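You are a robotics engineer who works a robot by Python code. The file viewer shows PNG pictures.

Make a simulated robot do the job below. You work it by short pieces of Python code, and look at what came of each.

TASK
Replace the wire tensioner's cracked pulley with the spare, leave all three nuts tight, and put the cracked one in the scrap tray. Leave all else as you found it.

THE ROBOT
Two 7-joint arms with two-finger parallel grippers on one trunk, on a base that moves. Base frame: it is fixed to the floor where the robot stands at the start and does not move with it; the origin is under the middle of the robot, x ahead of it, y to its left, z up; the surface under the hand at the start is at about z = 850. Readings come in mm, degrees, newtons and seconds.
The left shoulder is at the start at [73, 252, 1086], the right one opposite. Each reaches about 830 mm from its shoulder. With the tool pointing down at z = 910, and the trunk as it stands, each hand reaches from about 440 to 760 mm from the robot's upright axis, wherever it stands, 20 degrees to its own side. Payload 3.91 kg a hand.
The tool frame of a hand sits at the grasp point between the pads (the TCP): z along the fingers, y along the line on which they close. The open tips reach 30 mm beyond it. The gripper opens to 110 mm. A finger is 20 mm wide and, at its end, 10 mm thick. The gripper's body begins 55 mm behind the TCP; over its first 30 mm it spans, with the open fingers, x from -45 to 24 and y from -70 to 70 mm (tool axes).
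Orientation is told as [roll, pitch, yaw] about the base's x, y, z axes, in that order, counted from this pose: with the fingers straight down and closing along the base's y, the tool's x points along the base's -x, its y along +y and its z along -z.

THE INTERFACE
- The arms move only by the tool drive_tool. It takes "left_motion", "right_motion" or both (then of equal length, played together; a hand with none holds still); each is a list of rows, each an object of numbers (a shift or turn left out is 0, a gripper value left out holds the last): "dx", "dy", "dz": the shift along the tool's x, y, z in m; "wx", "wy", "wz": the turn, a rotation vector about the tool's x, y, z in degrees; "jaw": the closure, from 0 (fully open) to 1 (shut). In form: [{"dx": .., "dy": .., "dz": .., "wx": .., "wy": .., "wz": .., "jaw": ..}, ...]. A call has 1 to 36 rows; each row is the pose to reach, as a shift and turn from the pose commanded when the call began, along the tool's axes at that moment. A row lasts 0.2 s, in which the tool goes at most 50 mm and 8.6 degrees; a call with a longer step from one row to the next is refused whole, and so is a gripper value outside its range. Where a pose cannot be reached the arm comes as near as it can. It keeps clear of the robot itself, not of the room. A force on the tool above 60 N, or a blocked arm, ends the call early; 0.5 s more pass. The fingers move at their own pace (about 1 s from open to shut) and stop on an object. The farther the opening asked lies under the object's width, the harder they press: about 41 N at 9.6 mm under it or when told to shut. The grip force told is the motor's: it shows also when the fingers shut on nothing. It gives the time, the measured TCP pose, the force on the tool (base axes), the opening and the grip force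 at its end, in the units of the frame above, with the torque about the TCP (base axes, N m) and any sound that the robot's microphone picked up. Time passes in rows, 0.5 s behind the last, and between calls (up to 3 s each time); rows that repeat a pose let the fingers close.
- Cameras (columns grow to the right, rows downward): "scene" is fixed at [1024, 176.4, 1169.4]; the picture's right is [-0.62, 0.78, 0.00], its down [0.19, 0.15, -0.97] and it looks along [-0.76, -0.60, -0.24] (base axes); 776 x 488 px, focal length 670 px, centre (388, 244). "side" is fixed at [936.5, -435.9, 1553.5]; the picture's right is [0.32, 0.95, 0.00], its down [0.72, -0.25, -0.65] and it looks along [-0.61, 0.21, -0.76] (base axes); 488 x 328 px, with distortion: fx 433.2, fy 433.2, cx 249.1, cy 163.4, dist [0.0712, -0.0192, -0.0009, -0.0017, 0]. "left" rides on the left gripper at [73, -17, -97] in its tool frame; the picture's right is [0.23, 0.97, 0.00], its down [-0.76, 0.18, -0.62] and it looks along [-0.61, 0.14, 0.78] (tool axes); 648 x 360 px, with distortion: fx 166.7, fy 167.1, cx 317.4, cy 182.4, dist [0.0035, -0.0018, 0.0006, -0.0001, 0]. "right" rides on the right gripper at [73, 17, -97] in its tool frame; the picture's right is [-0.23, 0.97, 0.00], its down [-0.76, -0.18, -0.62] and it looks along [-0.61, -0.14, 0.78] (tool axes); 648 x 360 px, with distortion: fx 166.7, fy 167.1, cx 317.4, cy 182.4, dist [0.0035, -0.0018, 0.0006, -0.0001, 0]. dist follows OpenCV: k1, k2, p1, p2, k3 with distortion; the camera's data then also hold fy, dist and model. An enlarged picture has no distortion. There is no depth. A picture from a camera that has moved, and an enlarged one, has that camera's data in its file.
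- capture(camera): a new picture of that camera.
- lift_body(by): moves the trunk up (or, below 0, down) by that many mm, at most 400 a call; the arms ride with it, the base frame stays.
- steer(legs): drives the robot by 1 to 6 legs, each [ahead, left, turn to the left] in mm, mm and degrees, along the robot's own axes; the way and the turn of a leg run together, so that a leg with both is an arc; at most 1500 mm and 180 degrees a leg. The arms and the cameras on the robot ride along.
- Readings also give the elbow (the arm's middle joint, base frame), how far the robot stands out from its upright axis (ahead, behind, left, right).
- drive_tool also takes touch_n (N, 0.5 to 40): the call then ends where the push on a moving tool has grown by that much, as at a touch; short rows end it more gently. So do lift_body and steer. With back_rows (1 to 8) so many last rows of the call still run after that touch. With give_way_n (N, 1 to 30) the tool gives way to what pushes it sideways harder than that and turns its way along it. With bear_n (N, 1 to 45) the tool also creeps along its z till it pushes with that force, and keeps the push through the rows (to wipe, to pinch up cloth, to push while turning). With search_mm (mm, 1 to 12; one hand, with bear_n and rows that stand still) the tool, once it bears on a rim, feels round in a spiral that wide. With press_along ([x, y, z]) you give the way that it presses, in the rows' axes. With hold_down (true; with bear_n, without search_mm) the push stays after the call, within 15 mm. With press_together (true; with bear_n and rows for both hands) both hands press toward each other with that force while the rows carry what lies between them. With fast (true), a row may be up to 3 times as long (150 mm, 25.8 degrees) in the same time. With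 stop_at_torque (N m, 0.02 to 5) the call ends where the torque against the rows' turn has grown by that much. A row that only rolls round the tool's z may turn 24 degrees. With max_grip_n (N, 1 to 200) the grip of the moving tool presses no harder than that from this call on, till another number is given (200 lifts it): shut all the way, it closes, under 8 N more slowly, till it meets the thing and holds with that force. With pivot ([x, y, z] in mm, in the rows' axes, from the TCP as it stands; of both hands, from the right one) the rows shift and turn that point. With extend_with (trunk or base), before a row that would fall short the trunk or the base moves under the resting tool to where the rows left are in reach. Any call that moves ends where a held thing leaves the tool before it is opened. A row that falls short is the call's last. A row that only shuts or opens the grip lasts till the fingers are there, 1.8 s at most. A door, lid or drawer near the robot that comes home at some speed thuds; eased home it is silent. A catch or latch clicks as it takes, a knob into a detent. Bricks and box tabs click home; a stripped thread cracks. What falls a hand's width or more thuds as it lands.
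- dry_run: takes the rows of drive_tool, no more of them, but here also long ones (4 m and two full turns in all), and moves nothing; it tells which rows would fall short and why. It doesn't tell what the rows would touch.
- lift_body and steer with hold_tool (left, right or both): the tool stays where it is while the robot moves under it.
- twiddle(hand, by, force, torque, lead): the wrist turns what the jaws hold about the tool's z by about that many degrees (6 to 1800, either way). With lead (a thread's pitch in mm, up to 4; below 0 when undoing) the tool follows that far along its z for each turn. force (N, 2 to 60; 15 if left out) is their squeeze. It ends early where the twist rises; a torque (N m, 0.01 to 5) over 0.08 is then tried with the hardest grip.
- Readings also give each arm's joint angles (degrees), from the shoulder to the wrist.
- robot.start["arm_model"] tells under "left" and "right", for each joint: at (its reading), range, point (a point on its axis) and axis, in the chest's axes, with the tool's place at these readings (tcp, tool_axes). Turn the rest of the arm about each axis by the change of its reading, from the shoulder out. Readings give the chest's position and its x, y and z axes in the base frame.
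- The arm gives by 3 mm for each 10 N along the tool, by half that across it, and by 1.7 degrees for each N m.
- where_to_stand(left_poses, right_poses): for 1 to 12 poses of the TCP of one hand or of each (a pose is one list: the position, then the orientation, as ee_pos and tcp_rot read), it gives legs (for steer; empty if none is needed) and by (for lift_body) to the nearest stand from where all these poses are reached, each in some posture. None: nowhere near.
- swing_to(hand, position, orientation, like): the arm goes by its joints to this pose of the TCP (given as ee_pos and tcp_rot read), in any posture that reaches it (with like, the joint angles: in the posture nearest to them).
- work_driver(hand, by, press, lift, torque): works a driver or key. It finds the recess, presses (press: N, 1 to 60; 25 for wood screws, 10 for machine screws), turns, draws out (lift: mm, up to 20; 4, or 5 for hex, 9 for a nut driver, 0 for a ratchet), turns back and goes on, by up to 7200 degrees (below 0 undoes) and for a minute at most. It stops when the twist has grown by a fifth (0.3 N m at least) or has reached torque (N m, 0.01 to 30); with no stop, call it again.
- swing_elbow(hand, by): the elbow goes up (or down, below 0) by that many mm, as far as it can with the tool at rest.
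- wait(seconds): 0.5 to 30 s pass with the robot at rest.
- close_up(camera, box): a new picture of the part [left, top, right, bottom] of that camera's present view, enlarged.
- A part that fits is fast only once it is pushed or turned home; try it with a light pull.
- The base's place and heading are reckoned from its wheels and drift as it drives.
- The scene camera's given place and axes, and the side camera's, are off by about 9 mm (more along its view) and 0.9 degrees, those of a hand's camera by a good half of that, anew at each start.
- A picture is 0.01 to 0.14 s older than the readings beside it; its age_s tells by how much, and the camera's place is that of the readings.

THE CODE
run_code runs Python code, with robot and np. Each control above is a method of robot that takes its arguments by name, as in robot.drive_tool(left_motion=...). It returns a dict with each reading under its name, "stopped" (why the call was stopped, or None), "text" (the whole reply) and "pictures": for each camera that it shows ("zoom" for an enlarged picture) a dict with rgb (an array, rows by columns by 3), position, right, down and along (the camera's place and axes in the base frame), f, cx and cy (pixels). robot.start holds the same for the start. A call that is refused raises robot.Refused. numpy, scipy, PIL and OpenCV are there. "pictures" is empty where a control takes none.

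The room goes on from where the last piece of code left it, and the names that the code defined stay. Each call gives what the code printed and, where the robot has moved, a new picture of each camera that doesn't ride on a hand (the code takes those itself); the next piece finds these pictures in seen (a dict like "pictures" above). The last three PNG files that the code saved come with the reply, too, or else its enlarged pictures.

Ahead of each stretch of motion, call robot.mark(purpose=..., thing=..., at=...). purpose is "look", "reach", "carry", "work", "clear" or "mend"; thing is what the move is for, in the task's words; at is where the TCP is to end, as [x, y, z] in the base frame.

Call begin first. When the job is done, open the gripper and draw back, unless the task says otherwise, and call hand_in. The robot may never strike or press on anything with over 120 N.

Request:
begin()

```text
The code runs in /workdir/runs/start0.
t: 0.0
left_ee_pos: [360.6, -61.4, 1085.5]
left_tcp_rot: [0.1, 0.0, 0.0]
left_contact_force: [0.5, 0.1, 0.4]
left_moment: [-0.04, 0.01, -0.03]
left_finger_gap: 110.1
left_grip_force: 0.1
left_joint angles: [133.8, 0.6, -69.2, 98.0, -73.4, 108.2, -77.4]
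left_elbow: [397.3, 228.7, 1172.3]
right_ee_pos: [341.5, -432.5, 1142.0]
right_tcp_rot: [0.1, -0.1, -0.1]
right_contact_force: [0.0, 0.1, -0.1]
right_moment: [0.03, -0.02, 0.02]
right_finger_gap: 110.0
right_grip_force: 0.1
right_joint angles: [42.7, 116.3, 15.5, 112.3, 125.6, -103.6, 27.6]
right_elbow: [70.7, -548.3, 1239.4]
trunk travel left (down, up): [-350.0, 164.0]
robot x, y, heading: [-1.1, -1.8, -0.2]
stands out: [461.0, 306.0, 316.0, 625.0]
chest position: [57.0, 0.4, 1095.8]
chest axes: [[0.8595, 0.0, -0.5112], [0.0, 1.0, 0.0], [0.5112, 0.0, 0.8595]]
at 0 s; pictures: scene, side
```

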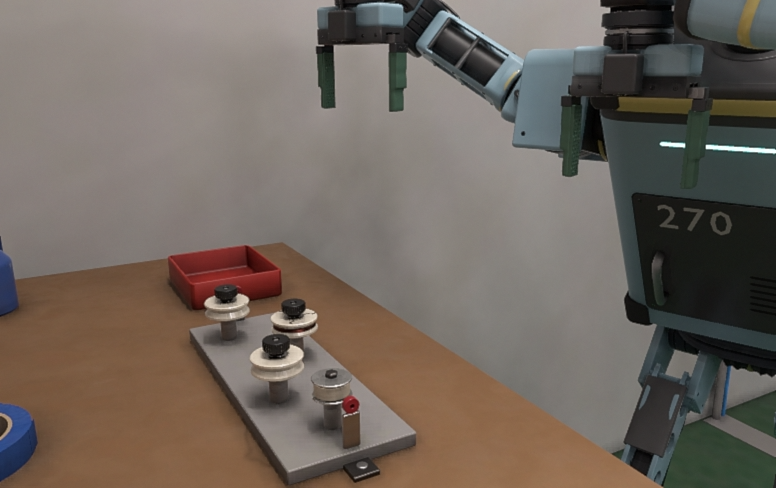

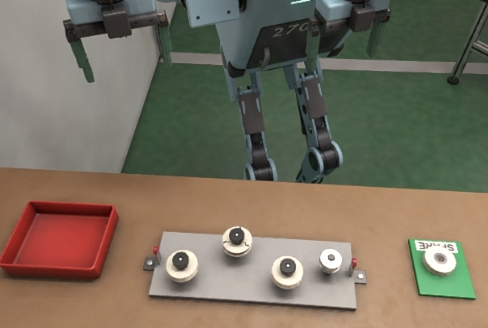

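```python
import numpy as np, cv2, json
from PIL import Image
print(robot.start.keys())
print({k:{kk:vv for kk,vv in v.items() if kk!='rgb'} for k,v in robot.start['pictures'].items()})
def save(p,name,scale=1):
    im=Image.fromarray(np.asarray(p['rgb']).astype(np.uint8))
    if scale!=1: im=im.resize((int(im.width*scale),int(im.height*scale)),Image.LANCZOS)
    im.save(name)
Z={}
Z['s1']=robot.close_up(camera='scene',box=[180,260,420,490-2])['pictures']['zoom']
Z['d1']=robot.close_up(camera='side',box=[135,205,375,325])['pictures']['zoom']
Z['d2']=robot.close_up(camera='side',box=[390,225,488,310])['pictures']['zoom']
for k,v in Z.items():
    print(k,v['rgb'].shape,{kk:vv for kk,vv in v.items() if kk!='rgb'}); save(v,k+'.png')
```

```text
dict_keys(['stopped', 'text', 't', 'left_ee_pos', 'left_tcp_rot', 'left_contact_force', 'left_moment', 'left_finger_gap', 'left_grip_force', 'left_joint angles', 'left_elbow', 'right_ee_pos', 'right_tcp_rot', 'right_contact_force', 'right_moment', 'right_finger_gap', 'right_grip_force', 'right_joint angles', 'right_elbow', 'trunk travel left (down, up)', 'robot x, y, heading', 'stands out', 'chest position', 'chest axes', 'pictures', 'arm_model'])
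{'scene': {'position': array([1024. ,  176.4, 1169.4]), 'right': array([-0.6214,  0.7835,  0.    ]), 'down': array([ 0.1876,  0.1488, -0.9709]), 'along': array([-0.7607, -0.6033, -0.2394]), 'f': 670.4, 'cx': 388.0, 'cy': 244.0, 'age_s': 0.087}, 'right': {'position': array([ 267.6, -414.8, 1241.2]), 'right': array([ 0.227 ,  0.9739, -0.    ]), 'down': array([ 0.7601, -0.1771,  0.6252]), 'along': array([ 0.6088, -0.1419, -0.7805]), 'f': 166.7, 'cx': 317.4, 'cy': 182.4, 'fy': 167.1, 'dist': array([ 0.0035, -0.0018,  0.0006, -0.0001,  0.    ]), 'model': 'radial', 'age_s': 0.041}, 'left': {'position': array([ 286.5,  -78. , 1183. ]), 'right': array([-2.271e-01,  9.739e-01,  9.000e-04]), 'down': array([0.7619, 0.177 , 0.623 ]), 'along': array([ 0.6066,  0.1422, -0.7821]), 'f': 166.7, 'cx': 317.4, 'cy': 182.4, 'fy': 167.1, 'dist': array([ 0.0035, -0.0018,  0.0006, -0.0001,  0.    ]), 'model': 'radial', 'age_s': 0.033}, 'side': {'position': array([ 936.5, -435.9, 1553.5]), 'right': array([0.322 , 0.9467, 0.    ]), 'down': array([ 0.7215, -0.2454, -0.6475]), 'along': array([-0.613 ,  0.2085, -0.7621]), 'f': 433.2, 'cx': 249.1, 'cy': 163.4, 'fy': 433.2, 'dist': array([ 0.0712, -0.0192, -0.0009, -0.0017,  0.    ]), 'model': 'radial', 'age_s': 0.08}}
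s1 (488, 776, 3) {'position': array([1024. ,  176.4, 1169.4]), 'right': array([-0.6214,  0.7835,  0.    ]), 'down': array([ 0.1876,  0.1488, -0.9709]), 'along': array([-0.7607, -0.6033, -0.2394]), 'f': 1434.9, 'cx': 576.4, 'cy': -34.2, 'age_s': 0.087}
d1 (327, 488, 3) {'position': array([ 936.5, -435.9, 1553.5]), 'right': array([0.322 , 0.9467, 0.    ]), 'down': array([ 0.7215, -0.2454, -0.6475]), 'along': array([-0.613 ,  0.2085, -0.7621]), 'f': 885.8, 'cx': 231.6, 'cy': -8.0, 'age_s': 0.08}
d2 (327, 488, 3) {'position': array([ 936.5, -435.9, 1553.5]), 'right': array([0.322 , 0.9467, 0.    ]), 'down': array([ 0.7215, -0.2454, -0.6475]), 'along': array([-0.613 ,  0.2085, -0.7621]), 'f': 1684.0, 'cx': -462.0, 'cy': -235.7, 'age_s': 0.08}
at 0 s; pictures: s1.png, d1.png, d2.png
```

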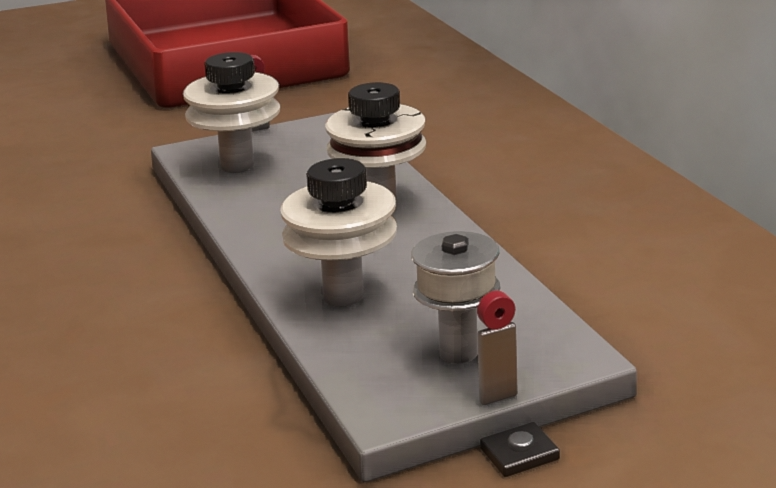

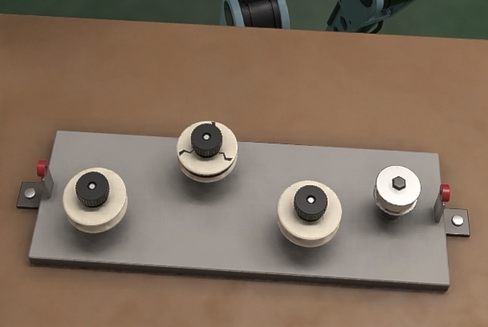

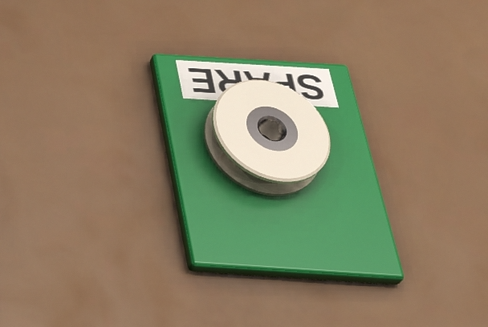

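```python
Z['sB']=robot.close_up(camera='scene',box=[232,282,360,362])['pictures']['zoom']
Z['sA']=robot.close_up(camera='scene',box=[165,270,293,350])['pictures']['zoom']
Z['sC']=robot.close_up(camera='scene',box=[215,325,343,405])['pictures']['zoom']
for k in ['sB','sA','sC']:
    v=Z[k];print(k,v['rgb'].shape,{kk:vv for kk,vv in v.items() if kk in('f','cx','cy')}); save(v,k+'.png')
print(robot.start['arm_model'])
```

```text
sB (488, 776, 3) {'f': 4064.2, 'cx': 945.8, 'cy': -228.9}
sA (488, 776, 3) {'f': 4064.2, 'cx': 1351.9, 'cy': -156.1}
sC (488, 776, 3) {'f': 4064.2, 'cx': 1048.8, 'cy': -489.6}
{'left': {'at': [133.76, 0.58, -69.21, 98.05, -73.38, 108.24, -77.43], 'range': [[-66.0, 170.0], [-23.0, 147.0], [-147.0, 147.0], [2.0, 144.0], [-164.0, 164.0], [-115.0, 115.0], [-172.0, 172.0]], 'point': [[20.0, 182.0, 0.0], [20.0, 252.0, 0.0], [92.1, 253.0, 69.0], [253.2, 227.4, 238.0], [240.5, 132.6, 275.8], [170.0, -61.1, 309.9], [198.1, -61.1, 262.7]], 'axis': [[0.0, -1.0, 0.0], [-0.6916, 0.0, 0.7223], [-0.7222, -0.0102, -0.6916], [0.6492, -0.355, -0.6727], [0.3374, 0.9271, -0.1636], [0.8389, -0.2172, 0.499], [-0.5112, 0.0001, 0.8595]], 'slides': [False, False, False, False, False, False, False], 'tcp': [267.1, -61.1, 146.6], 'tool_axes': [[-0.8595, -0.0004, -0.5112], [-0.0003, 1.0, -0.0002], [0.5112, -0.0001, -0.8595]]}, 'right': {'at': [42.7, 116.27, 15.51, 112.29, 125.55, -103.65, 27.57], 'range': [[-66.0, 170.0], [-23.0, 147.0], [-147.0, 147.0], [2.0, 144.0], [-164.0, 164.0], [-115.0, 115.0], [-172.0, 172.0]], 'point': [[20.0, -182.0, 0.0], [20.0, -252.0, 0.0], [-10.0, -341.5, 32.5], [-63.5, -546.9, 133.1], [-4.8, -526.2, 214.9], [124.4, -432.3, 349.6], [152.6, -432.3, 302.3]], 'axis': [[0.0, -1.0, 0.0], [-0.7349, 0.0, -0.6782], [-0.3002, -0.8967, 0.3252], [-0.7825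, 0.4265, 0.4537], [0.6186, 0.4495, 0.6444], [0.3973, -0.8865, 0.2371], [0.5127, 0.0002, -0.8586]], 'slides': [False, False, False, False, False, False, False], 'tcp': [221.8, -432.3, 186.4], 'tool_axes': [[-0.8586, 0.0002, -0.5127], [0.0, 1.0, 0.0003], [0.5127, 0.0002, -0.8586]]}}
at 0 s; pictures: sB.png, sA.png, sC.png
```

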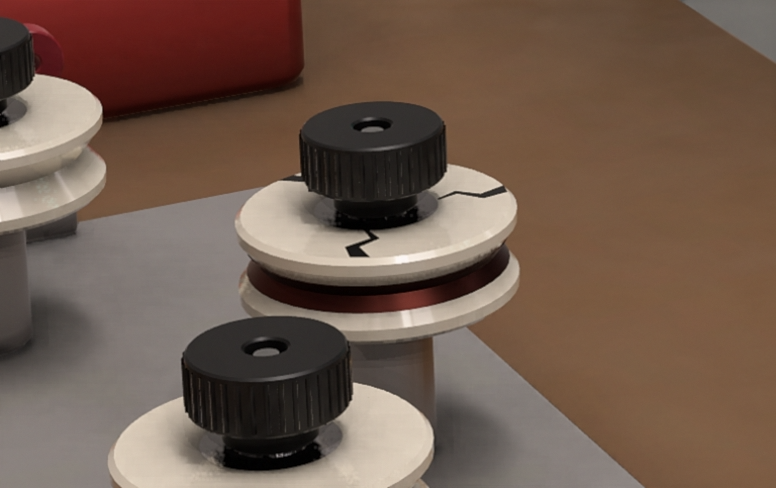

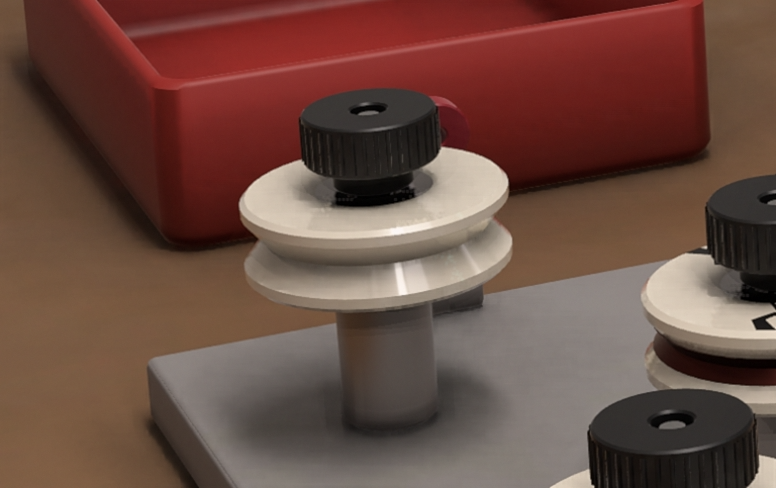

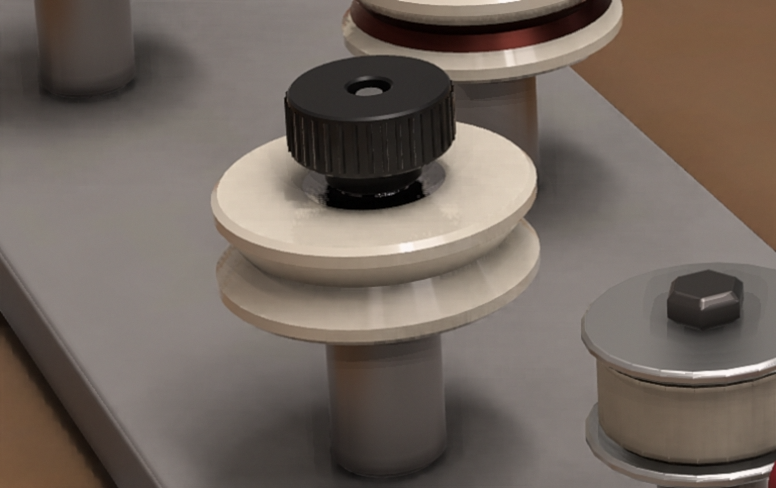

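```python
L0=robot.capture(camera='left')['pictures']['left']; R0=robot.capture(camera='right')['pictures']['right']
save(L0,'L0.png',2); save(R0,'R0.png',2)
```

```text
at 0 s; pictures: L0.png, R0.png
```

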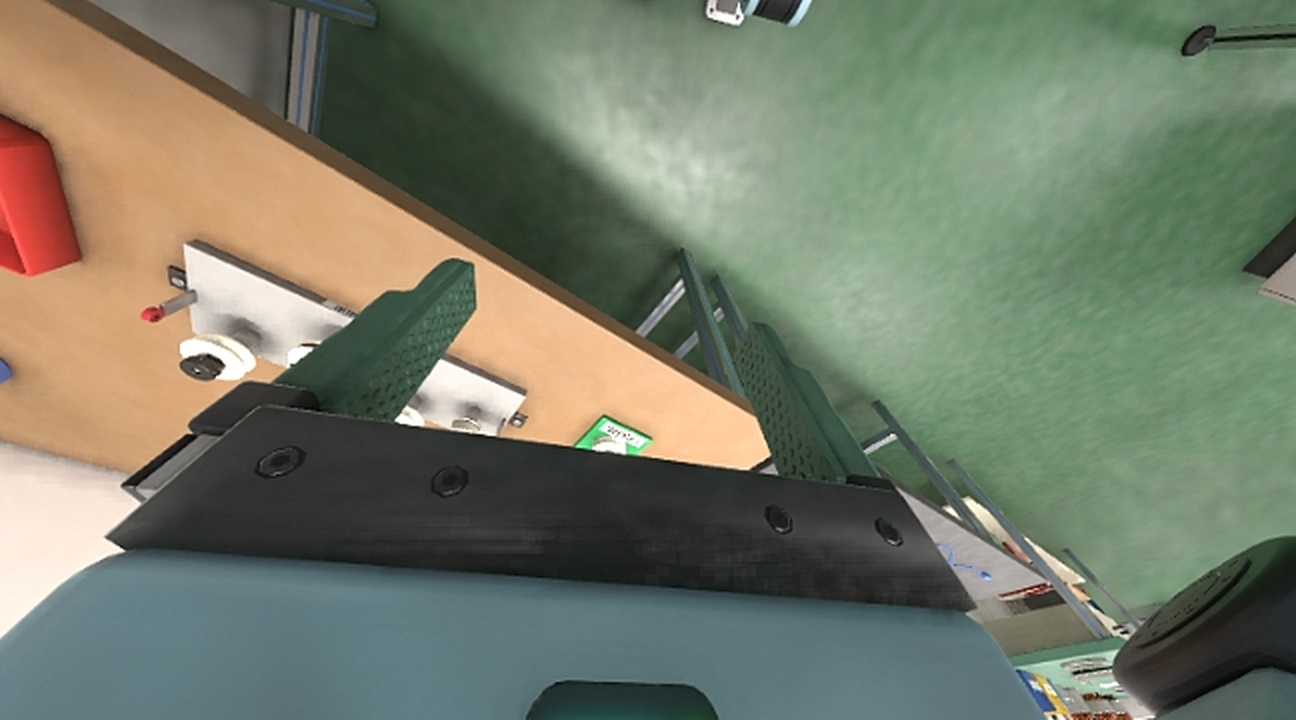

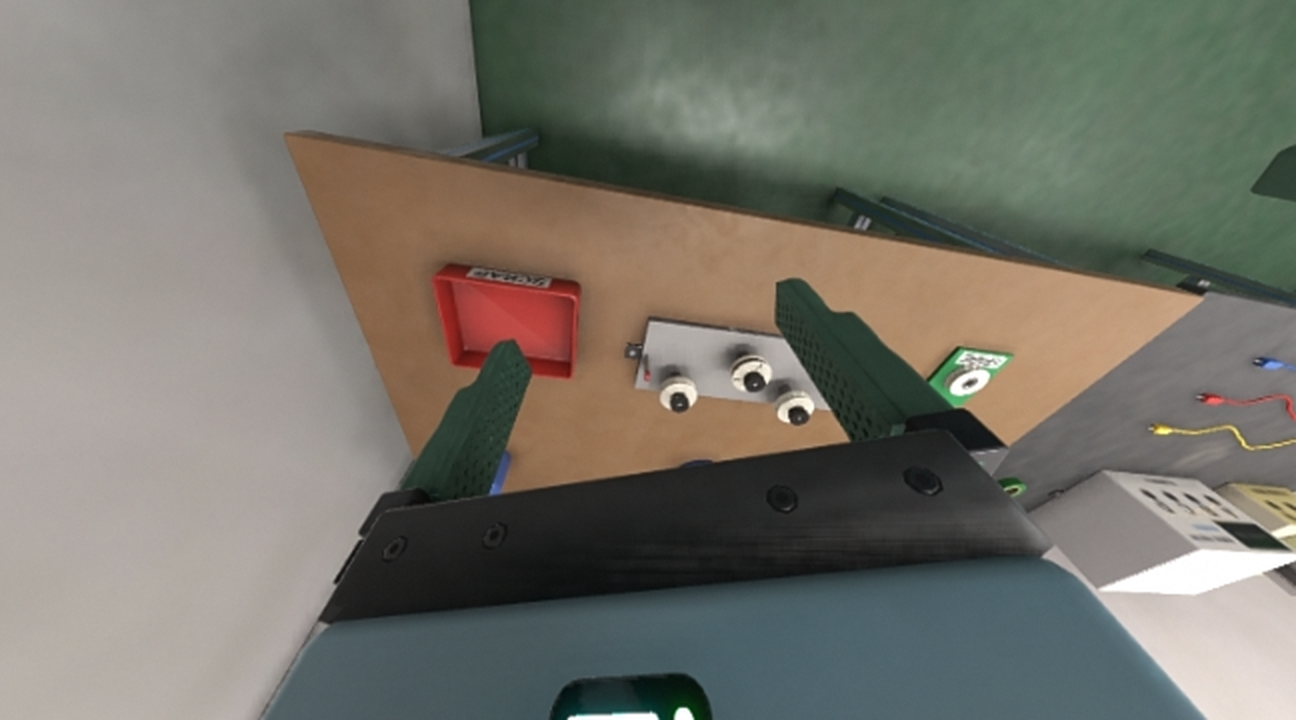

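```python
Z['r1']=robot.close_up(camera='right',box=[305,150,425,217])['pictures']['zoom']
Z['r2']=robot.close_up(camera='right',box=[200,122,320,192])['pictures']['zoom']
Z['l1']=robot.close_up(camera='left',box=[60,110,200,200])['pictures']['zoom']
for k in ['r1','r2','l1']:
    v=Z[k];print(k,v['rgb'].shape,{kk:vv for kk,vv in v.items() if kk in('f','cx','cy','position')}); save(v,k+'.png',2)
```

```text
r1 (359, 648, 3) {'position': array([ 267.6, -414.8, 1241.2]), 'f': 895.3, 'cx': 68.4, 'cy': 173.8}
r2 (359, 648, 3) {'position': array([ 267.6, -414.8, 1241.2]), 'f': 857.7, 'cx': 618.9, 'cy': 310.0}
l1 (359, 648, 3) {'position': array([ 286.5,  -78. , 1183. ]), 'f': 663.8, 'cx': 1071.3, 'cy': 289.6}
at 0 s; pictures: r1.png, r2.png, l1.png
```

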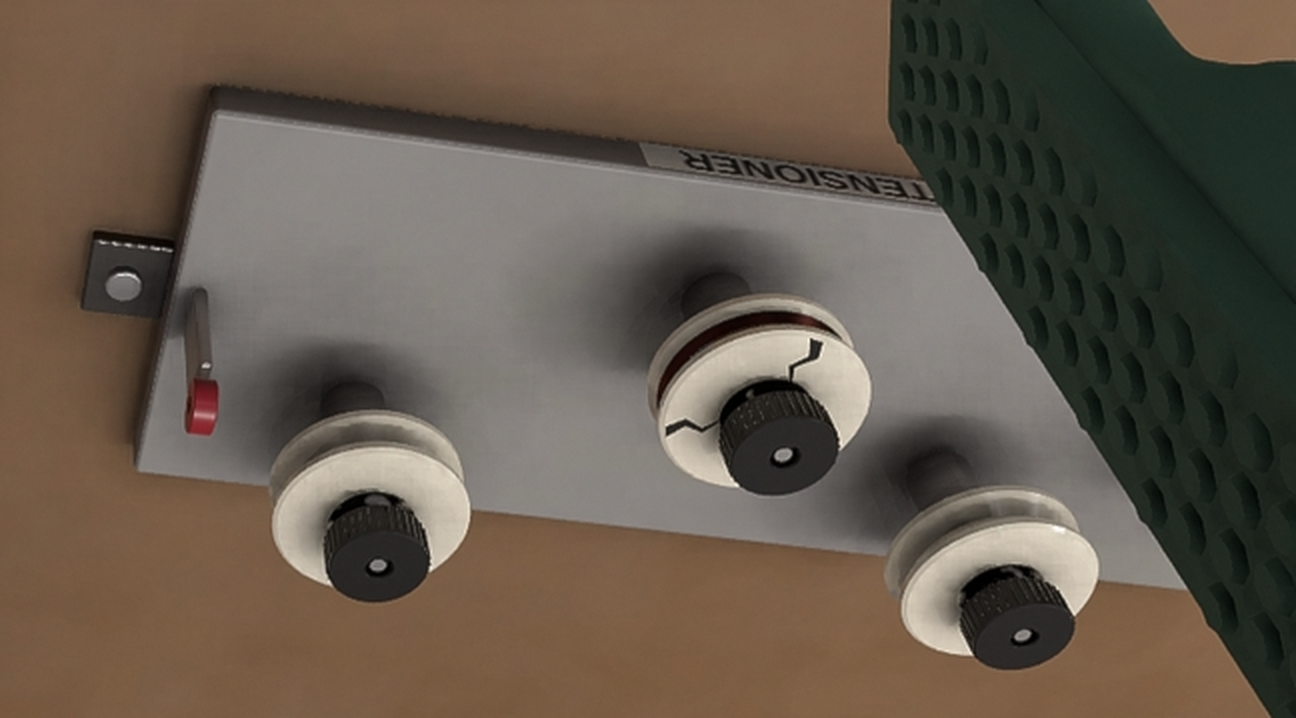

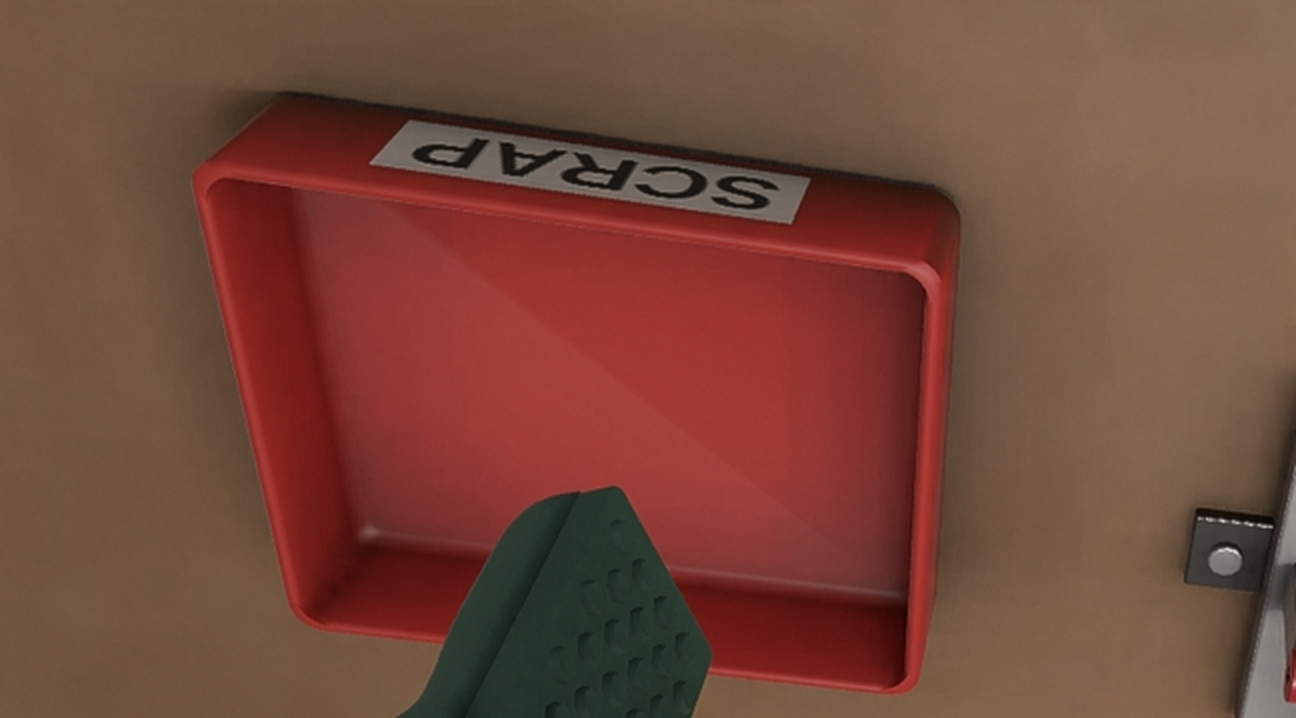

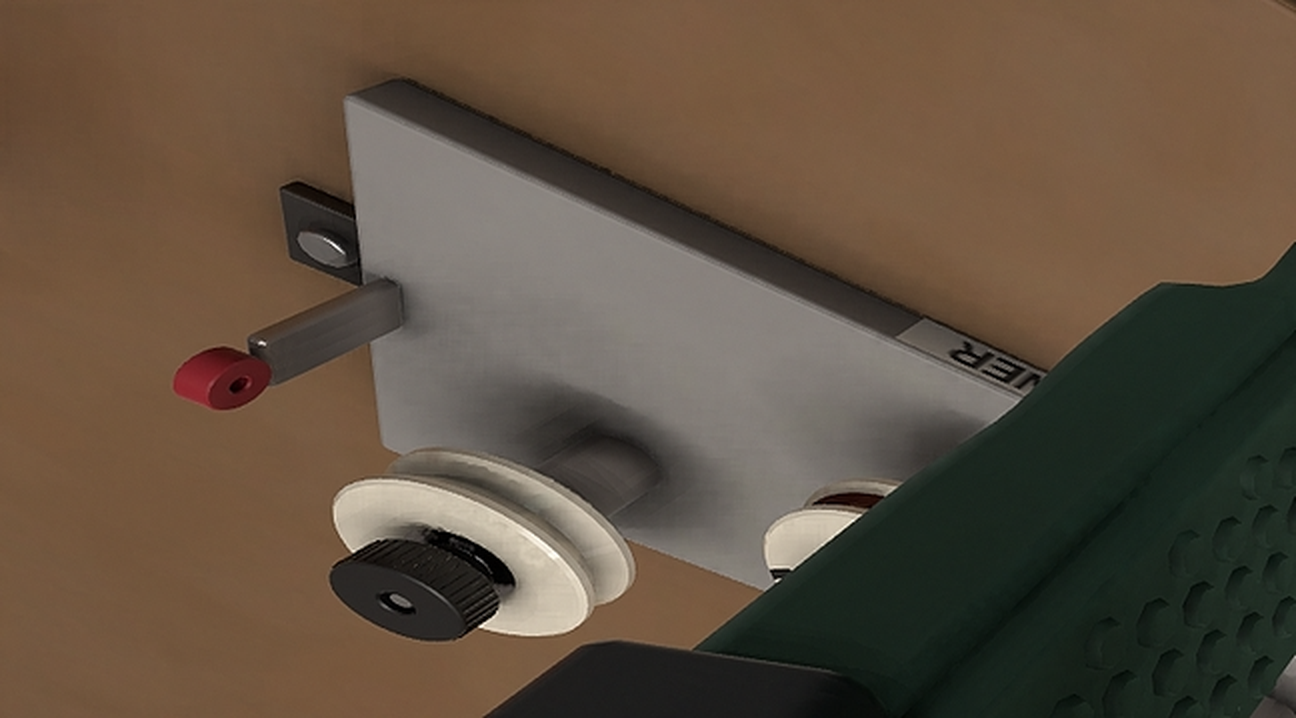

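```python
from scipy.spatial.transform import Rotation as Rot
def ray(p,u,v):
    if 'dist' in p and p.get('dist') is not None:
        K=np.array([[p['f'],0,p['cx']],[0,p.get('fy',p['f']),p['cy']],[0,0,1]])
        x,y=cv2.undistortPoints(np.array([[[u,v]]],float),K,np.array(p['dist'],float))[0,0]
    else:
        x=(u-p['cx'])/p['f']; y=(v-p['cy'])/p.get('fy',p['f'])
    d=np.array(p['along'])+x*np.array(p['right'])+y*np.array(p['down'])
    return np.array(p['position'],float),d/np.linalg.norm(d)
def tri(rs):
    A=np.zeros((3,3));b=np.zeros(3)
    for o,d in rs:
        M=np.eye(3)-np.outer(d,d);A+=M;b+=M@o
    X=np.linalg.solve(A,b)
    return X,[round(float(np.linalg.norm(np.cross(X-o,d))),1) for o,d in rs]
def onz(r,z):
    o,d=r; return o+d*(z-o[2])/d[2]
def proj(p,X):
    v=np.array(X,float)-p['position'];z=v@p['along']
    return np.array([p['cx']+p['f']*(v@p['right'])/z,p['cy']+p.get('fy',p['f'])*(v@p['down'])/z])
obs={'A':[('sA',367,108),('d1',92,186),('r1',189,282.5),('l1',198,300.5)],
'B':[('sB',371,124),('d1',206,137),('r1',392.5,227.5)],
'C':[('sC',369,86),('d1',311,200),('r1',511.5,318)],
'cornerNearR':[('d1',56,130.5),('r1',108,55.5),('l1',172.5,49)],
'cornerFarR':[('s1',152,149),('d1',29,258),('r1',68.5,235),('l1',192,222)],
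'boltR':[('d1',30,192),('r1',61.5,142.5),('l1',160.5,123)],
}
for k,o in obs.items():
    X,e=tri([ray(Z[c],u,v) for c,u,v in o]); print(k,X.round(1),e)
    for c,u,v in o: print('    ',c,onz(ray(Z[c],u,v),X[2]).round(1))
Z['r3']=robot.close_up(camera='right',box=[440,160,540,216])['pictures']['zoom']
Z['l2']=robot.close_up(camera='left',box=[250,180,358,240])['pictures']['zoom']
Z['dB']=robot.close_up(camera='side',box=[196,214,278,269])['pictures']['zoom']
for k in ['r3','l2','dB']: save(Z[k],k+'.png',2)
```

```text
A [ 577.5 -429.1  937.8] [12.4, 13.0, 3.6, 6.7]
     sA [ 566.3 -423.4  937.8]
     d1 [ 592.  -432.1  937.8]
     r1 [ 582.6 -428.7  937.8]
     l1 [ 577.6 -438.3  937.8]
B [ 566.9 -330.   935.5] [13.0, 10.3, 4.0]
     sB [ 549.5 -330.4  935.5]
     d1 [ 577.5 -335.5  935.5]
     r1 [ 570.7 -332.5  935.5]
C [ 645.3 -271.   933.6] [12.9, 9.9, 4.3]
     sC [ 629.7 -269.8  933.6]
     d1 [ 655.3 -276.   933.6]
     r1 [ 649.3 -273.8  933.6]
cornerNearR [ 486.4 -450.7  873.8] [5.2, 4.2, 7.8]
     d1 [ 492.4 -449.7  873.8]
     r1 [ 488.3 -446.9  873.8]
     l1 [ 482.  -458.2  873.8]
cornerFarR [ 588.5 -491.   876.1] [13.9, 13.9, 4.6, 7.5]
     s1 [ 577.6 -482.4  876.1]
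     d1 [ 603.6 -493.8  876.1]
     r1 [ 594.6 -491.   876.1]
     l1 [ 587.3 -500.6  876.1]
boltR [ 535.2 -485.   868. ] [5.8, 4.2, 8.8]
     d1 [ 541.5 -483.   868. ]
     r1 [ 537.6 -481.4  868. ]
     l1 [ 530.2 -493.2  868. ]
at 0 s; pictures: r3.png, l2.png, dB.png
```

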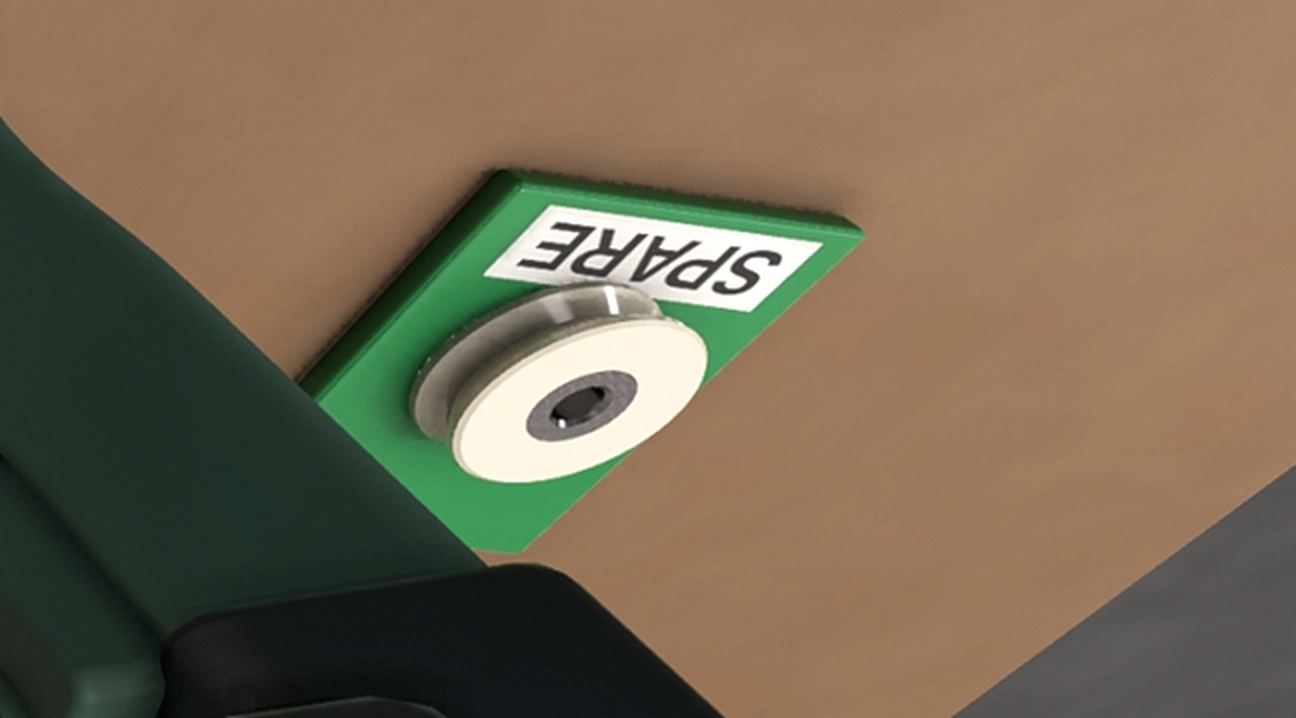

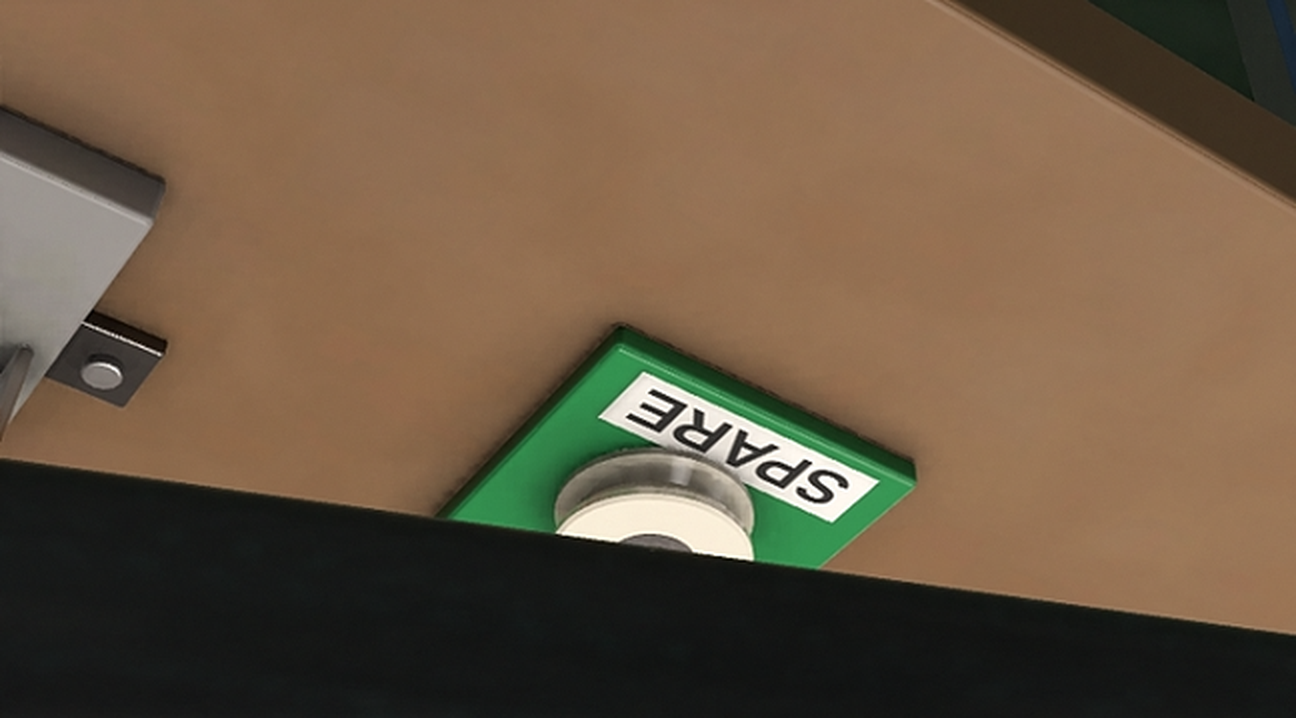

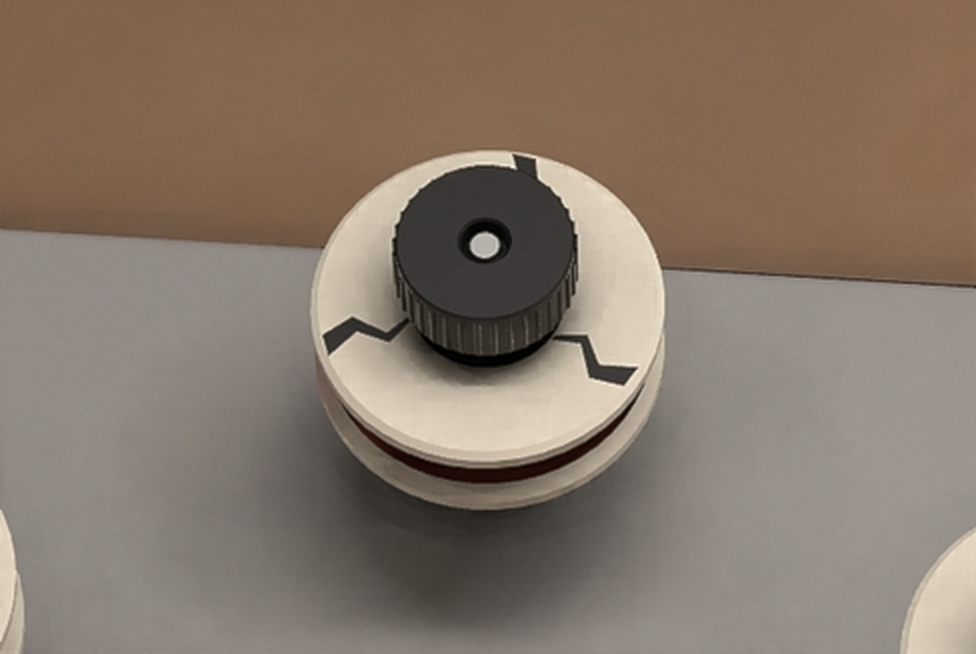

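```python
from scipy.optimize import least_squares
camof={'s':'scene','d':'side','r':'right','l':'left'}
obs={'A':[('sA',369,112),('d1',92,186),('r1',189,282.5),('l1',198,300.5)],
'B':[('sB',372,129),('dB',242,122.5),('r1',392.5,227.5)],
'C':[('sC',370,91),('d1',311,200),('r1',511.5,318)],
'pNR':[('d1',56,130.5),('r1',108,55.5),('l1',172.5,49)],
'pFR':[('sA',149,360),('d1',29,258),('r1',68.5,235),('l1',192,222)],
'pNL':[('s1',636,369),('d1',439,153),('l2',76,110)],
'pFL':[('s1',364,454),('d1',449.5,285)],
'boltR':[('d1',30,192),('r1',61.5,142.5),('l1',160.5,123)],
'boltL':[('s1',520,437),('d1',457.5,220),('l2',51,187)],
'spare':[('d2',272,128),('r3',290.5,202.5)],
'lab1':[('d2',176,61),('r3',274.5,102.5),('l2',322,186.5)],
'lab2':[('d2',330,69),('r3',411.5,121.5),('l2',439.5,240.5)],
'lab3':[('d2',338,107),('r3',375,156),('l2',416.5,261)],
'lab4':[('d2',183,99),('r3',242,137),('l2',299,208.5)],
'hex':[('sC',706,284),('d1',399,182)],
}
def adj(p,e):
    R=np.array([p['right'],p['down'],p['along']]).T
    dR=Rot.from_rotvec(np.radians(e[3:])).as_matrix()
    R2=R@dR
    q=dict(p); q['position']=np.array(p['position'])+R@e[:3]; q['right'],q['down'],q['along']=R2.T
    return q
names=list(obs)
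X0=np.array([tri([ray(Z[c],u,v) for c,u,v in obs[k]])[0] for k in names])
def res(x):
    E=dict(zip('sdrl',x[:24].reshape(4,6))); X=dict(zip(names,x[24:].reshape(-1,3))); r=[]
    for k in names:
        for c,u,v in obs[k]:
            r+=list((proj(adj(Z[c],E[c[0]]),X[k])-[u,v])/(1.0 if c[0]!='s' else 2.0))
    for c in 'sdrl':
        s=1 if c in 'sd' else 0.55
        r+=list(E[c][:3]/(np.array([5,5,9])*s))+list(E[c][3:]/(0.55*s))
    for g in (['A','B','C'],['pNR','pFR','pNL','pFL'],['boltR','boltL'],['lab1','lab2','lab3','lab4']):
        for k in g[1:]: r.append((X[k][2]-X[g[0]][2])/0.4)
    return np.array(r)
sol=least_squares(res,np.r_[np.zeros(24),X0.ravel()])
E0=dict(zip('sdrl',sol.x[:24].reshape(4,6))); XP=dict(zip(names,sol.x[24:].reshape(-1,3)))
print(np.sqrt(np.mean(sol.fun**2)))
for c in E0: print(c,E0[c].round(2))
for k in names: print(k,XP[k].round(1))
v=XP['pNL']-XP['pNR']; print('plate',np.linalg.norm(v),np.degrees(np.arctan2(v[0],v[1])),np.linalg.norm(XP['pFR']-XP['pNR']))
```

```text
0.6018526205067555
s [-10.36  -6.16  -0.29  -1.    -0.5    0.09]
d [ 4.52 -4.33 12.86 -0.08 -0.41 -0.08]
r [-3.11 -1.52  0.38  0.26  0.34  0.44]
l [ 3.21  1.28  6.24 -0.21  0.48 -0.07]
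A [ 583.4 -429.4  932.7]
B [ 570.2 -332.9  932.8]
C [ 647.8 -274.   932.5]
pNR [ 486.6 -446.7  870.7]
pFR [ 594.1 -491.3  870.8]
pNL [ 613.5 -138.1  870.7]
pFL [ 721.2 -182.5  870.5]
boltR [ 534.8 -480.7  865.4]
boltL [ 672.3 -149.   865.3]
spare [691.5 -14.6 881.2]
lab1 [642.6 -26.6 865.8]
lab2 [668.8  37.2 865.8]
lab3 [686.6  29.4 865.9]
lab4 [660.5 -34.2 865.8]
hex [ 650.9 -201.   923.2]
plate 333.6445698994879 22.346260458455003 116.395637435283
at 0 s; pictures: none, as the robot has not moved
```

```python
Za={k:adj(p,E0[k[0]]) for k,p in Z.items()}
p=Za['sB'];B=XP['B']
dist=(B-p['position'])@p['along']; s=dist/p['f']; print('mm/px',s)
print('nut dia',(446-301)*s,'pulley dia',(518-236)*s,'collar',(418-335)*s, 'hole',(390-353)*s,'stud tip',(384-361)*s)
def h_at(p,C,r,u,v):
    # height of the point on the near side of a circle of radius r about axis C seen at pixel (u,v)
    o,d=ray(p,u,v); n=o[:2]-C[:2]; L=np.linalg.norm(n); t=(L-r)/np.linalg.norm(d[:2]); return o[2]+t*d[2]
print('nut top',h_at(p,B,0,372,124),h_at(p,B,13,373,150),'knurl bottom',h_at(p,B,13.5,374,200),'collar bottom',h_at(p,B,8,376,227),'pulley top',h_at(p,B,25,378,258),'top flange',h_at(p,B,26,378,275),'low flange',h_at(p,B,26,380,318),h_at(p,B,26,380,334))
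p=Za['sC'];C=XP['C'];s=((C-p['position'])@p['along'])/p['f']
print('C nut dia',(456-286)*s,'pulley',(537-212)*s,'post',(444-330)*s)
print('nut top',h_at(p,C,0,369,86),'knurl bottom',h_at(p,C,13.5,372,177),'collar bottom',h_at(p,C,8,374,209),'pulley top',h_at(p,C,25,376,245),h_at(p,C,26,378,259),'low',h_at(p,C,26,380,326),h_at(p,C,26,380,341),'post foot',h_at(p,C,9,388,476))
p=Za['sA'];A=XP['A'];s=((A-p['position'])@p['along'])/p['f']
print('A nut dia',(440-300)*s,'pulley',(510-240)*s)
print('nut top',h_at(p,A,0,367,108),'knurl bottom',h_at(p,A,13.5,371,179),'collar bottom',h_at(p,A,8,374,205),'pulley top',h_at(p,A,25,376,237),'low',h_at(p,A,26,380,308),'post foot',h_at(p,A,9,390,432))
p=Za['d2'];S=XP['spare'];s=((S-p['position'])@p['along'])/p['f']
print('spare dia',(331-213)*s,'bore',(287-257)*s)
sc=adj(robot.start['pictures']['scene'],E0['s']); sd=adj(robot.start['pictures']['side'],E0['d'])
for nm,rs in {'trayNL':[ray(Za['r2'],468,136),ray(sd,114,206),ray(sc,280,267)],'trayFL':[ray(Za['r2'],455,343),ray(sd,97,273),ray(sc,190,281)],'trayNR':[ray(Za['r2'],101,87),ray(sd,29,202),ray(sc,247,246)],'trayFR':[ray(Za['r2'],151,308),ray(sd,0,265),ray(sc,168,257)]}.items():
    X,e=tri(rs);print(nm,X.round(1),e)
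print('table edge',[onz(ray(sd,u,v),858).round(0) for u,v in [(0,167),(244,180),(487,193)]])
R0a=adj(R0,E0['r']);print('table corners',[onz(ray(R0a,u/2,v/2),858).round(0) for u,v in [(286,134),(1203,294)]])
```

```text
mm/px 0.17506304231175696
nut dia 25.384141135204757 pulley dia 49.36777793191546 collar 14.530232511875827 hole 6.477332565535008 stud tip 4.0264499731704095
nut top 933.8431580486466 933.733816809086 knurl bottom 924.7825794627449 collar bottom 917.6984104488777 pulley top 918.5967794582671 top flange 915.9086202865035 low flange 908.0631717138656 905.1405603756065
C nut dia 25.82858210611128 pulley 49.37817167344804 post 17.32034329468639
nut top 933.1068432841278 knurl bottom 924.1262287660205 collar bottom 916.4682453479556 pulley top 918.3785601196118 916.5881787513315 low 905.8544144185262 903.443946905007 post foot 872.450744222927
A nut dia 26.186401610998608 pulley 50.502345964068745
nut top 933.6534816517543 knurl bottom 924.2622780669177 collar bottom 917.234611851743 pulley top 917.0131406247112 low 903.601400151425 post foot 872.1748950832764
spare dia 51.5381797701536 bore 13.102927060208543
trayNL [ 421.5 -518.8  900.4] [1.9, 2.2, 2.4]
trayFL [ 538.3 -564.6  896.9] [4.8, 6.5, 5.6]
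trayNR [ 363.7 -660.8  897.4] [0.3, 0.5, 0.4]
trayFR [ 476.8 -707.1  895.4] [1.8, 2.4, 1.8]
table edge [array([ 220., -728.,  858.]), array([ 411., -270.,  858.]), array([591., 166., 858.])]
table corners [array([ 216., -738.,  858.]), array([621., 250., 858.])]
at 0 s; pictures: none, as the robot has not moved
```

```python
A=XP['A'];B=XP['B'];C=XP['C'];S=XP['spare'];T=np.array([452,-608,860.])
def P(X,z,yaw,roll=0,pitch=0): return [float(X[0]),float(X[1]),float(z),roll,pitch,yaw]
for yl,yr in [(-22,-22),(-50,10),(-60,20)]:
    for nm,l,r in [('nut left',[P(B,952,yl),P(B,1010,yl),P(C,952,yl)],[P(B,933,yr),P(B,1000,yr),P(T,895,yr),P(S,897,yr),P(S,980,yr),P(A,952,yr)]),
               ('nut right',[P(B,933,yl),P(B,1000,yl),P(T,895,yl),P(S,897,yl),P(S,980,yl)],[P(B,952,yr),P(B,1010,yr),P(A,952,yr),P(C,952,yr)])]:
        o=robot.where_to_stand(left_poses=l,right_poses=r); print(nm,yl,yr,o['text'] if o else o)
```

```text
nut left -22 -22 legs: [[300.0, -75.0, 0.0], [0.0, 0.0, -15.0]]
by: 100.0
nut right -22 -22 legs: None
by: None
nut left -50 10 legs: [[300.0, -75.0, 0.0], [0.0, 0.0, -15.0]]
by: 100.0
nut right -50 10 legs: None
by: None
nut left -60 20 legs: [[300.0, -75.0, 0.0], [0.0, 0.0, -15.0]]
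by: 100.0
nut right -60 20 legs: None
by: None
at 0 s; pictures: scene, side
```

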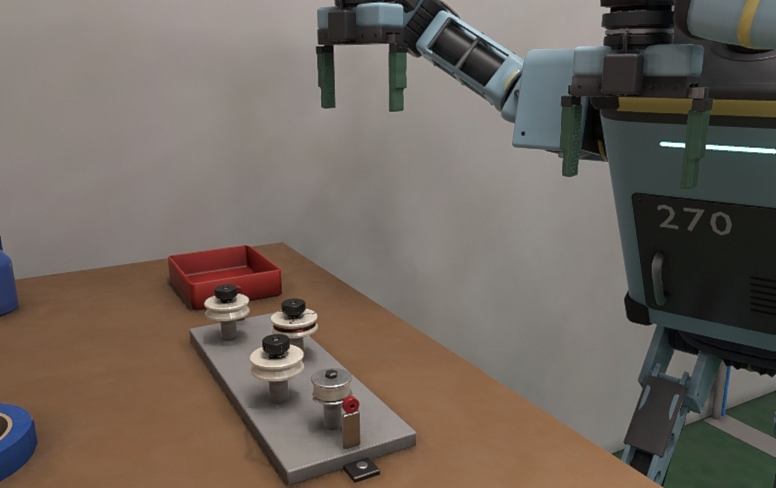

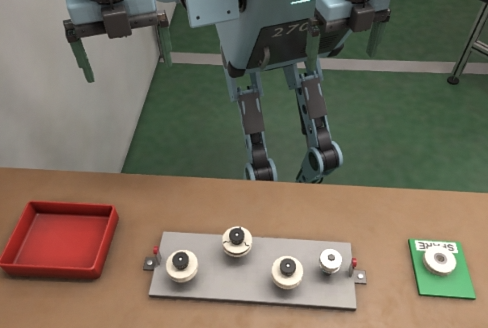

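```python
AM=robot.start['arm_model']
R00=np.diag([-1.,1,-1])
def Rtool(rpy): return Rot.from_euler('xyz',rpy,degrees=True).as_matrix()@R00
def fk(hand,q,pts=False):
    m=AM[hand];R=np.eye(3);t=np.zeros(3);P_=[];Ax=[]
    for i in range(7):
        a=np.array(m['axis'][i],float);a/=np.linalg.norm(a);p=np.array(m['point'][i],float)
        P_.append(R@p+t);Ax.append(R@a)
        Ri=Rot.from_rotvec(a*np.radians(q[i]-m['at'][i])).as_matrix()
        t=t+R@(p-Ri@p);R=R@Ri
    X=R@np.array(m['tcp'])+t; Rt=R@np.array(m['tool_axes']).T
    return (X,Rt,np.array(P_),np.array(Ax)) if pts else (X,Rt)
Rc0=np.array(robot.start['chest axes']).T; pc0=np.array(robot.start['chest position'])
def chest(b):
    Rz=Rot.from_euler('z',b[2],degrees=True).as_matrix()
    return Rz@pc0+[b[0],b[1],0],Rz@Rc0
for h in ['left','right']:
    X,Rt,Ps,_=fk(h,robot.start[h+'_joint angles'],True);print(Rc0@X+pc0,robot.start[h+'_ee_pos'],(Rc0@Rt).round(2).tolist(),Rc0@Ps[3]+pc0)
def ik(hand,ch,X,Rt,q0,wm=0.0,n=200):
    pc,Rc=ch;Xc=Rc.T@(np.array(X)-pc);Rtc=Rc.T@Rt
    rg=np.array(AM[hand]['range']);q=np.array(q0,float);mid=rg.mean(1);half=(rg[:,1]-rg[:,0])/2
    for it in range(n):
        x,R,Ps,Ax=fk(hand,q,True)
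        e=np.r_[(Xc-x)/300,Rot.from_matrix(Rtc@R.T).as_rotvec()]
        J=np.vstack([np.cross(Ax,x-Ps).T/300,Ax.T])
        Jp=J.T@np.linalg.inv(J@J.T+1e-4*np.eye(6))
        z=-wm*((q-mid)/half)**7;z[6]=0
        dq=Jp@e+(np.eye(7)-Jp@J)@z
        s=np.abs(dq).max()
        if s>0.2:dq*=0.2/s
        q=np.clip(q+np.degrees(dq),rg[:,0],rg[:,1])
        if s<1e-4:break
    return q,np.linalg.norm(e[:3])*300,Rc@Ps[3]+pc
U=np.array([0.924,-0.383]);V=np.array([0.383,0.924])
qL=robot.start['left_joint angles'];qR=robot.start['right_joint angles']
for u0,v0,hd in [(200,60,-22),(250,60,-22),(200,30,-15),(250,20,-12),(306,46,-15),(220,0,-10)]:
    b=list(U*u0+V*v0)+[hd];ch=chest(b);print('stand',u0,v0,np.round(b))
    for nm,h,X,z,yaw in [('B','left',B,952,-40),('C','left',C,952,-40),('B','right',B,933,0),('T','right',T,895,-22),('S','right',S,897,20),('A','right',A,952,0)]:
        q,e,el=ik(h,ch,[X[0],X[1],z],Rtool([0,0,yaw]),qL if h=='left' else qR,wm=0.3)
        print('  ',nm,h,q.round(0),round(e,1),el.round(0))
```

```text
[ 361.84406592  -60.80023856 1085.60510971] [360.6, -61.4, 1085.5] [[-1.0, -0.0, 0.0], [-0.0, 1.0, -0.0], [-0.0, -0.0, -1.0]] [ 396.2385599   227.91810977 1171.1566954 ]
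[ 342.9497392  -431.67171965 1142.64505414] [341.5, -432.5, 1142.0] [[-1.0, 0.0, 0.0], [0.0, 1.0, 0.0], [-0.0, 0.0, -1.0]] [  70.43276661 -546.42133061 1242.80755061]
stand 200 60 [208. -21. -22.]
   B left [ 133.  -13.  -94.   70.  -77.   87. -115.] 0.0 [ 620.  -28. 1149.]
   C left [ 133.   -0.  -96.   77.  -77.   87. -122.] 0.0 [ 662.   34. 1152.]
   B right [-37. 142.  70. 115. 103. -78.  51.] 0.0 [ 358. -550. 1181.]
   T right [ -4. 111.  23. 109. 102. -72.  27.] 0.0 [ 157. -603. 1175.]
   S right [-51. 147.  81.  98.  97. -79.  63.] 327.8 [ 395. -537. 1124.]
   A right [-31. 135.  63. 107. 107. -79.  33.] 0.0 [ 314. -570. 1192.]
stand 250 60 [254. -40. -22.]
   B left [ 134.  -12.  -93.   81.  -76.   86. -106.] 0.0 [ 670.  -41. 1156.]
   C left [ 134.    2.  -95.   89.  -77.   86. -112.] 0.0 [ 713.   27. 1158.]
   B right [-35. 140.  70. 126. 103. -76.  59.] 0.0 [ 390. -575. 1190.]
   T right [ 18. 108.   1. 118. 100. -71.  29.] 0.0 [ 159. -614. 1181.]
   S right [-50. 147.  82. 105.  96. -78.  71.] 314.5 [ 441. -556. 1127.]
   A right [-26. 131.  60. 118. 107. -77.  39.] 0.0 [ 331. -597. 1201.]
stand 200 30 [196. -49. -15.]
   B left [ 133.  -17.  -94.   68.  -77.   88. -120.] 0.0 [ 593.  -25. 1147.]
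   C left [ 133.   -5.  -96.   73.  -77.   87. -128.] 0.0 [ 629.   34. 1150.]
   B right [-34. 138.  67. 121. 104. -76.  58.] 0.0 [ 385. -571. 1189.]
   T right [ 25. 108.  -7. 117. 101. -71.  32.] 0.0 [ 159. -629. 1180.]
   S right [-51. 147.  81.  95.  97. -79.  64.] 308.0 [ 445. -538. 1123.]
   A right [-25. 129.  57. 113. 107. -77.  39.] 0.0 [ 331. -598. 1200.]
stand 250 20 [239. -77. -12.]
   B left [ 134.  -17.  -92.   79.  -76.   86. -113.] 0.0 [ 633.  -31. 1155.]
   C left [ 134.   -4.  -95.   84.  -77.   86. -121.] 0.0 [ 667.   34. 1157.]
   B right [-30. 134.  65. 132. 103. -74.  69.] 0.0 [ 435. -600. 1199.]
   T right [ 60. 112. -42. 129.  98. -70.  35.] 0.0 [ 163. -642. 1188.]
   S right [-50. 147.  81. 101.  97. -79.  73.] 288.0 [ 512. -553. 1126.]
   A right [-16. 123.  51. 127. 107. -76.  48.] 0.0 [ 361. -632. 1208.]
stand 306 46 [300. -75. -15.]
   B left [ 135.  -17.  -91.   88.  -76.   85. -101.] 0.0 [ 694.  -51. 1161.]
   C left [ 134.   -3.  -93.   95.  -77.   85. -108.] 0.0 [ 736.   21. 1162.]
   B right [-28. 133.  65. 142. 103. -73.  74.] 0.0 [ 460. -609. 1205.]
   T right [ 73. 115. -55. 134.  97. -70.  30.] 0.0 [ 161. -620. 1187.]
   S right [-49. 147.  82. 111.  96. -78.  82.] 277.4 [ 548. -563. 1131.]
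   A right [-10. 120.  47. 136. 107. -75.  50.] 0.0 [ 369. -640. 1213.]
stand 220 0 [203. -84. -10.]
   B left [ 133.  -17.  -93.   74.  -77.   87. -120.] 0.0 [ 596.  -25. 1151.]
   C left [ 133.   -6.  -95.   77.  -77.   87. -129.] 0.0 [ 626.   34. 1153.]
   B right [-31. 136.  66. 127. 104. -75.  67.] 0.0 [ 425. -596. 1195.]
   T right [ 52. 110. -34. 126.  99. -70.  37.] 0.0 [ 165. -656. 1187.]
   S right [-51. 147.  80.  96.  97. -79.  69.] 299.1 [ 494. -550. 1124.]
   A right [-20. 125.  53. 122. 107. -76.  47.] 0.0 [ 358. -630. 1206.]
at 0 s; pictures: none, as the robot has not moved
```

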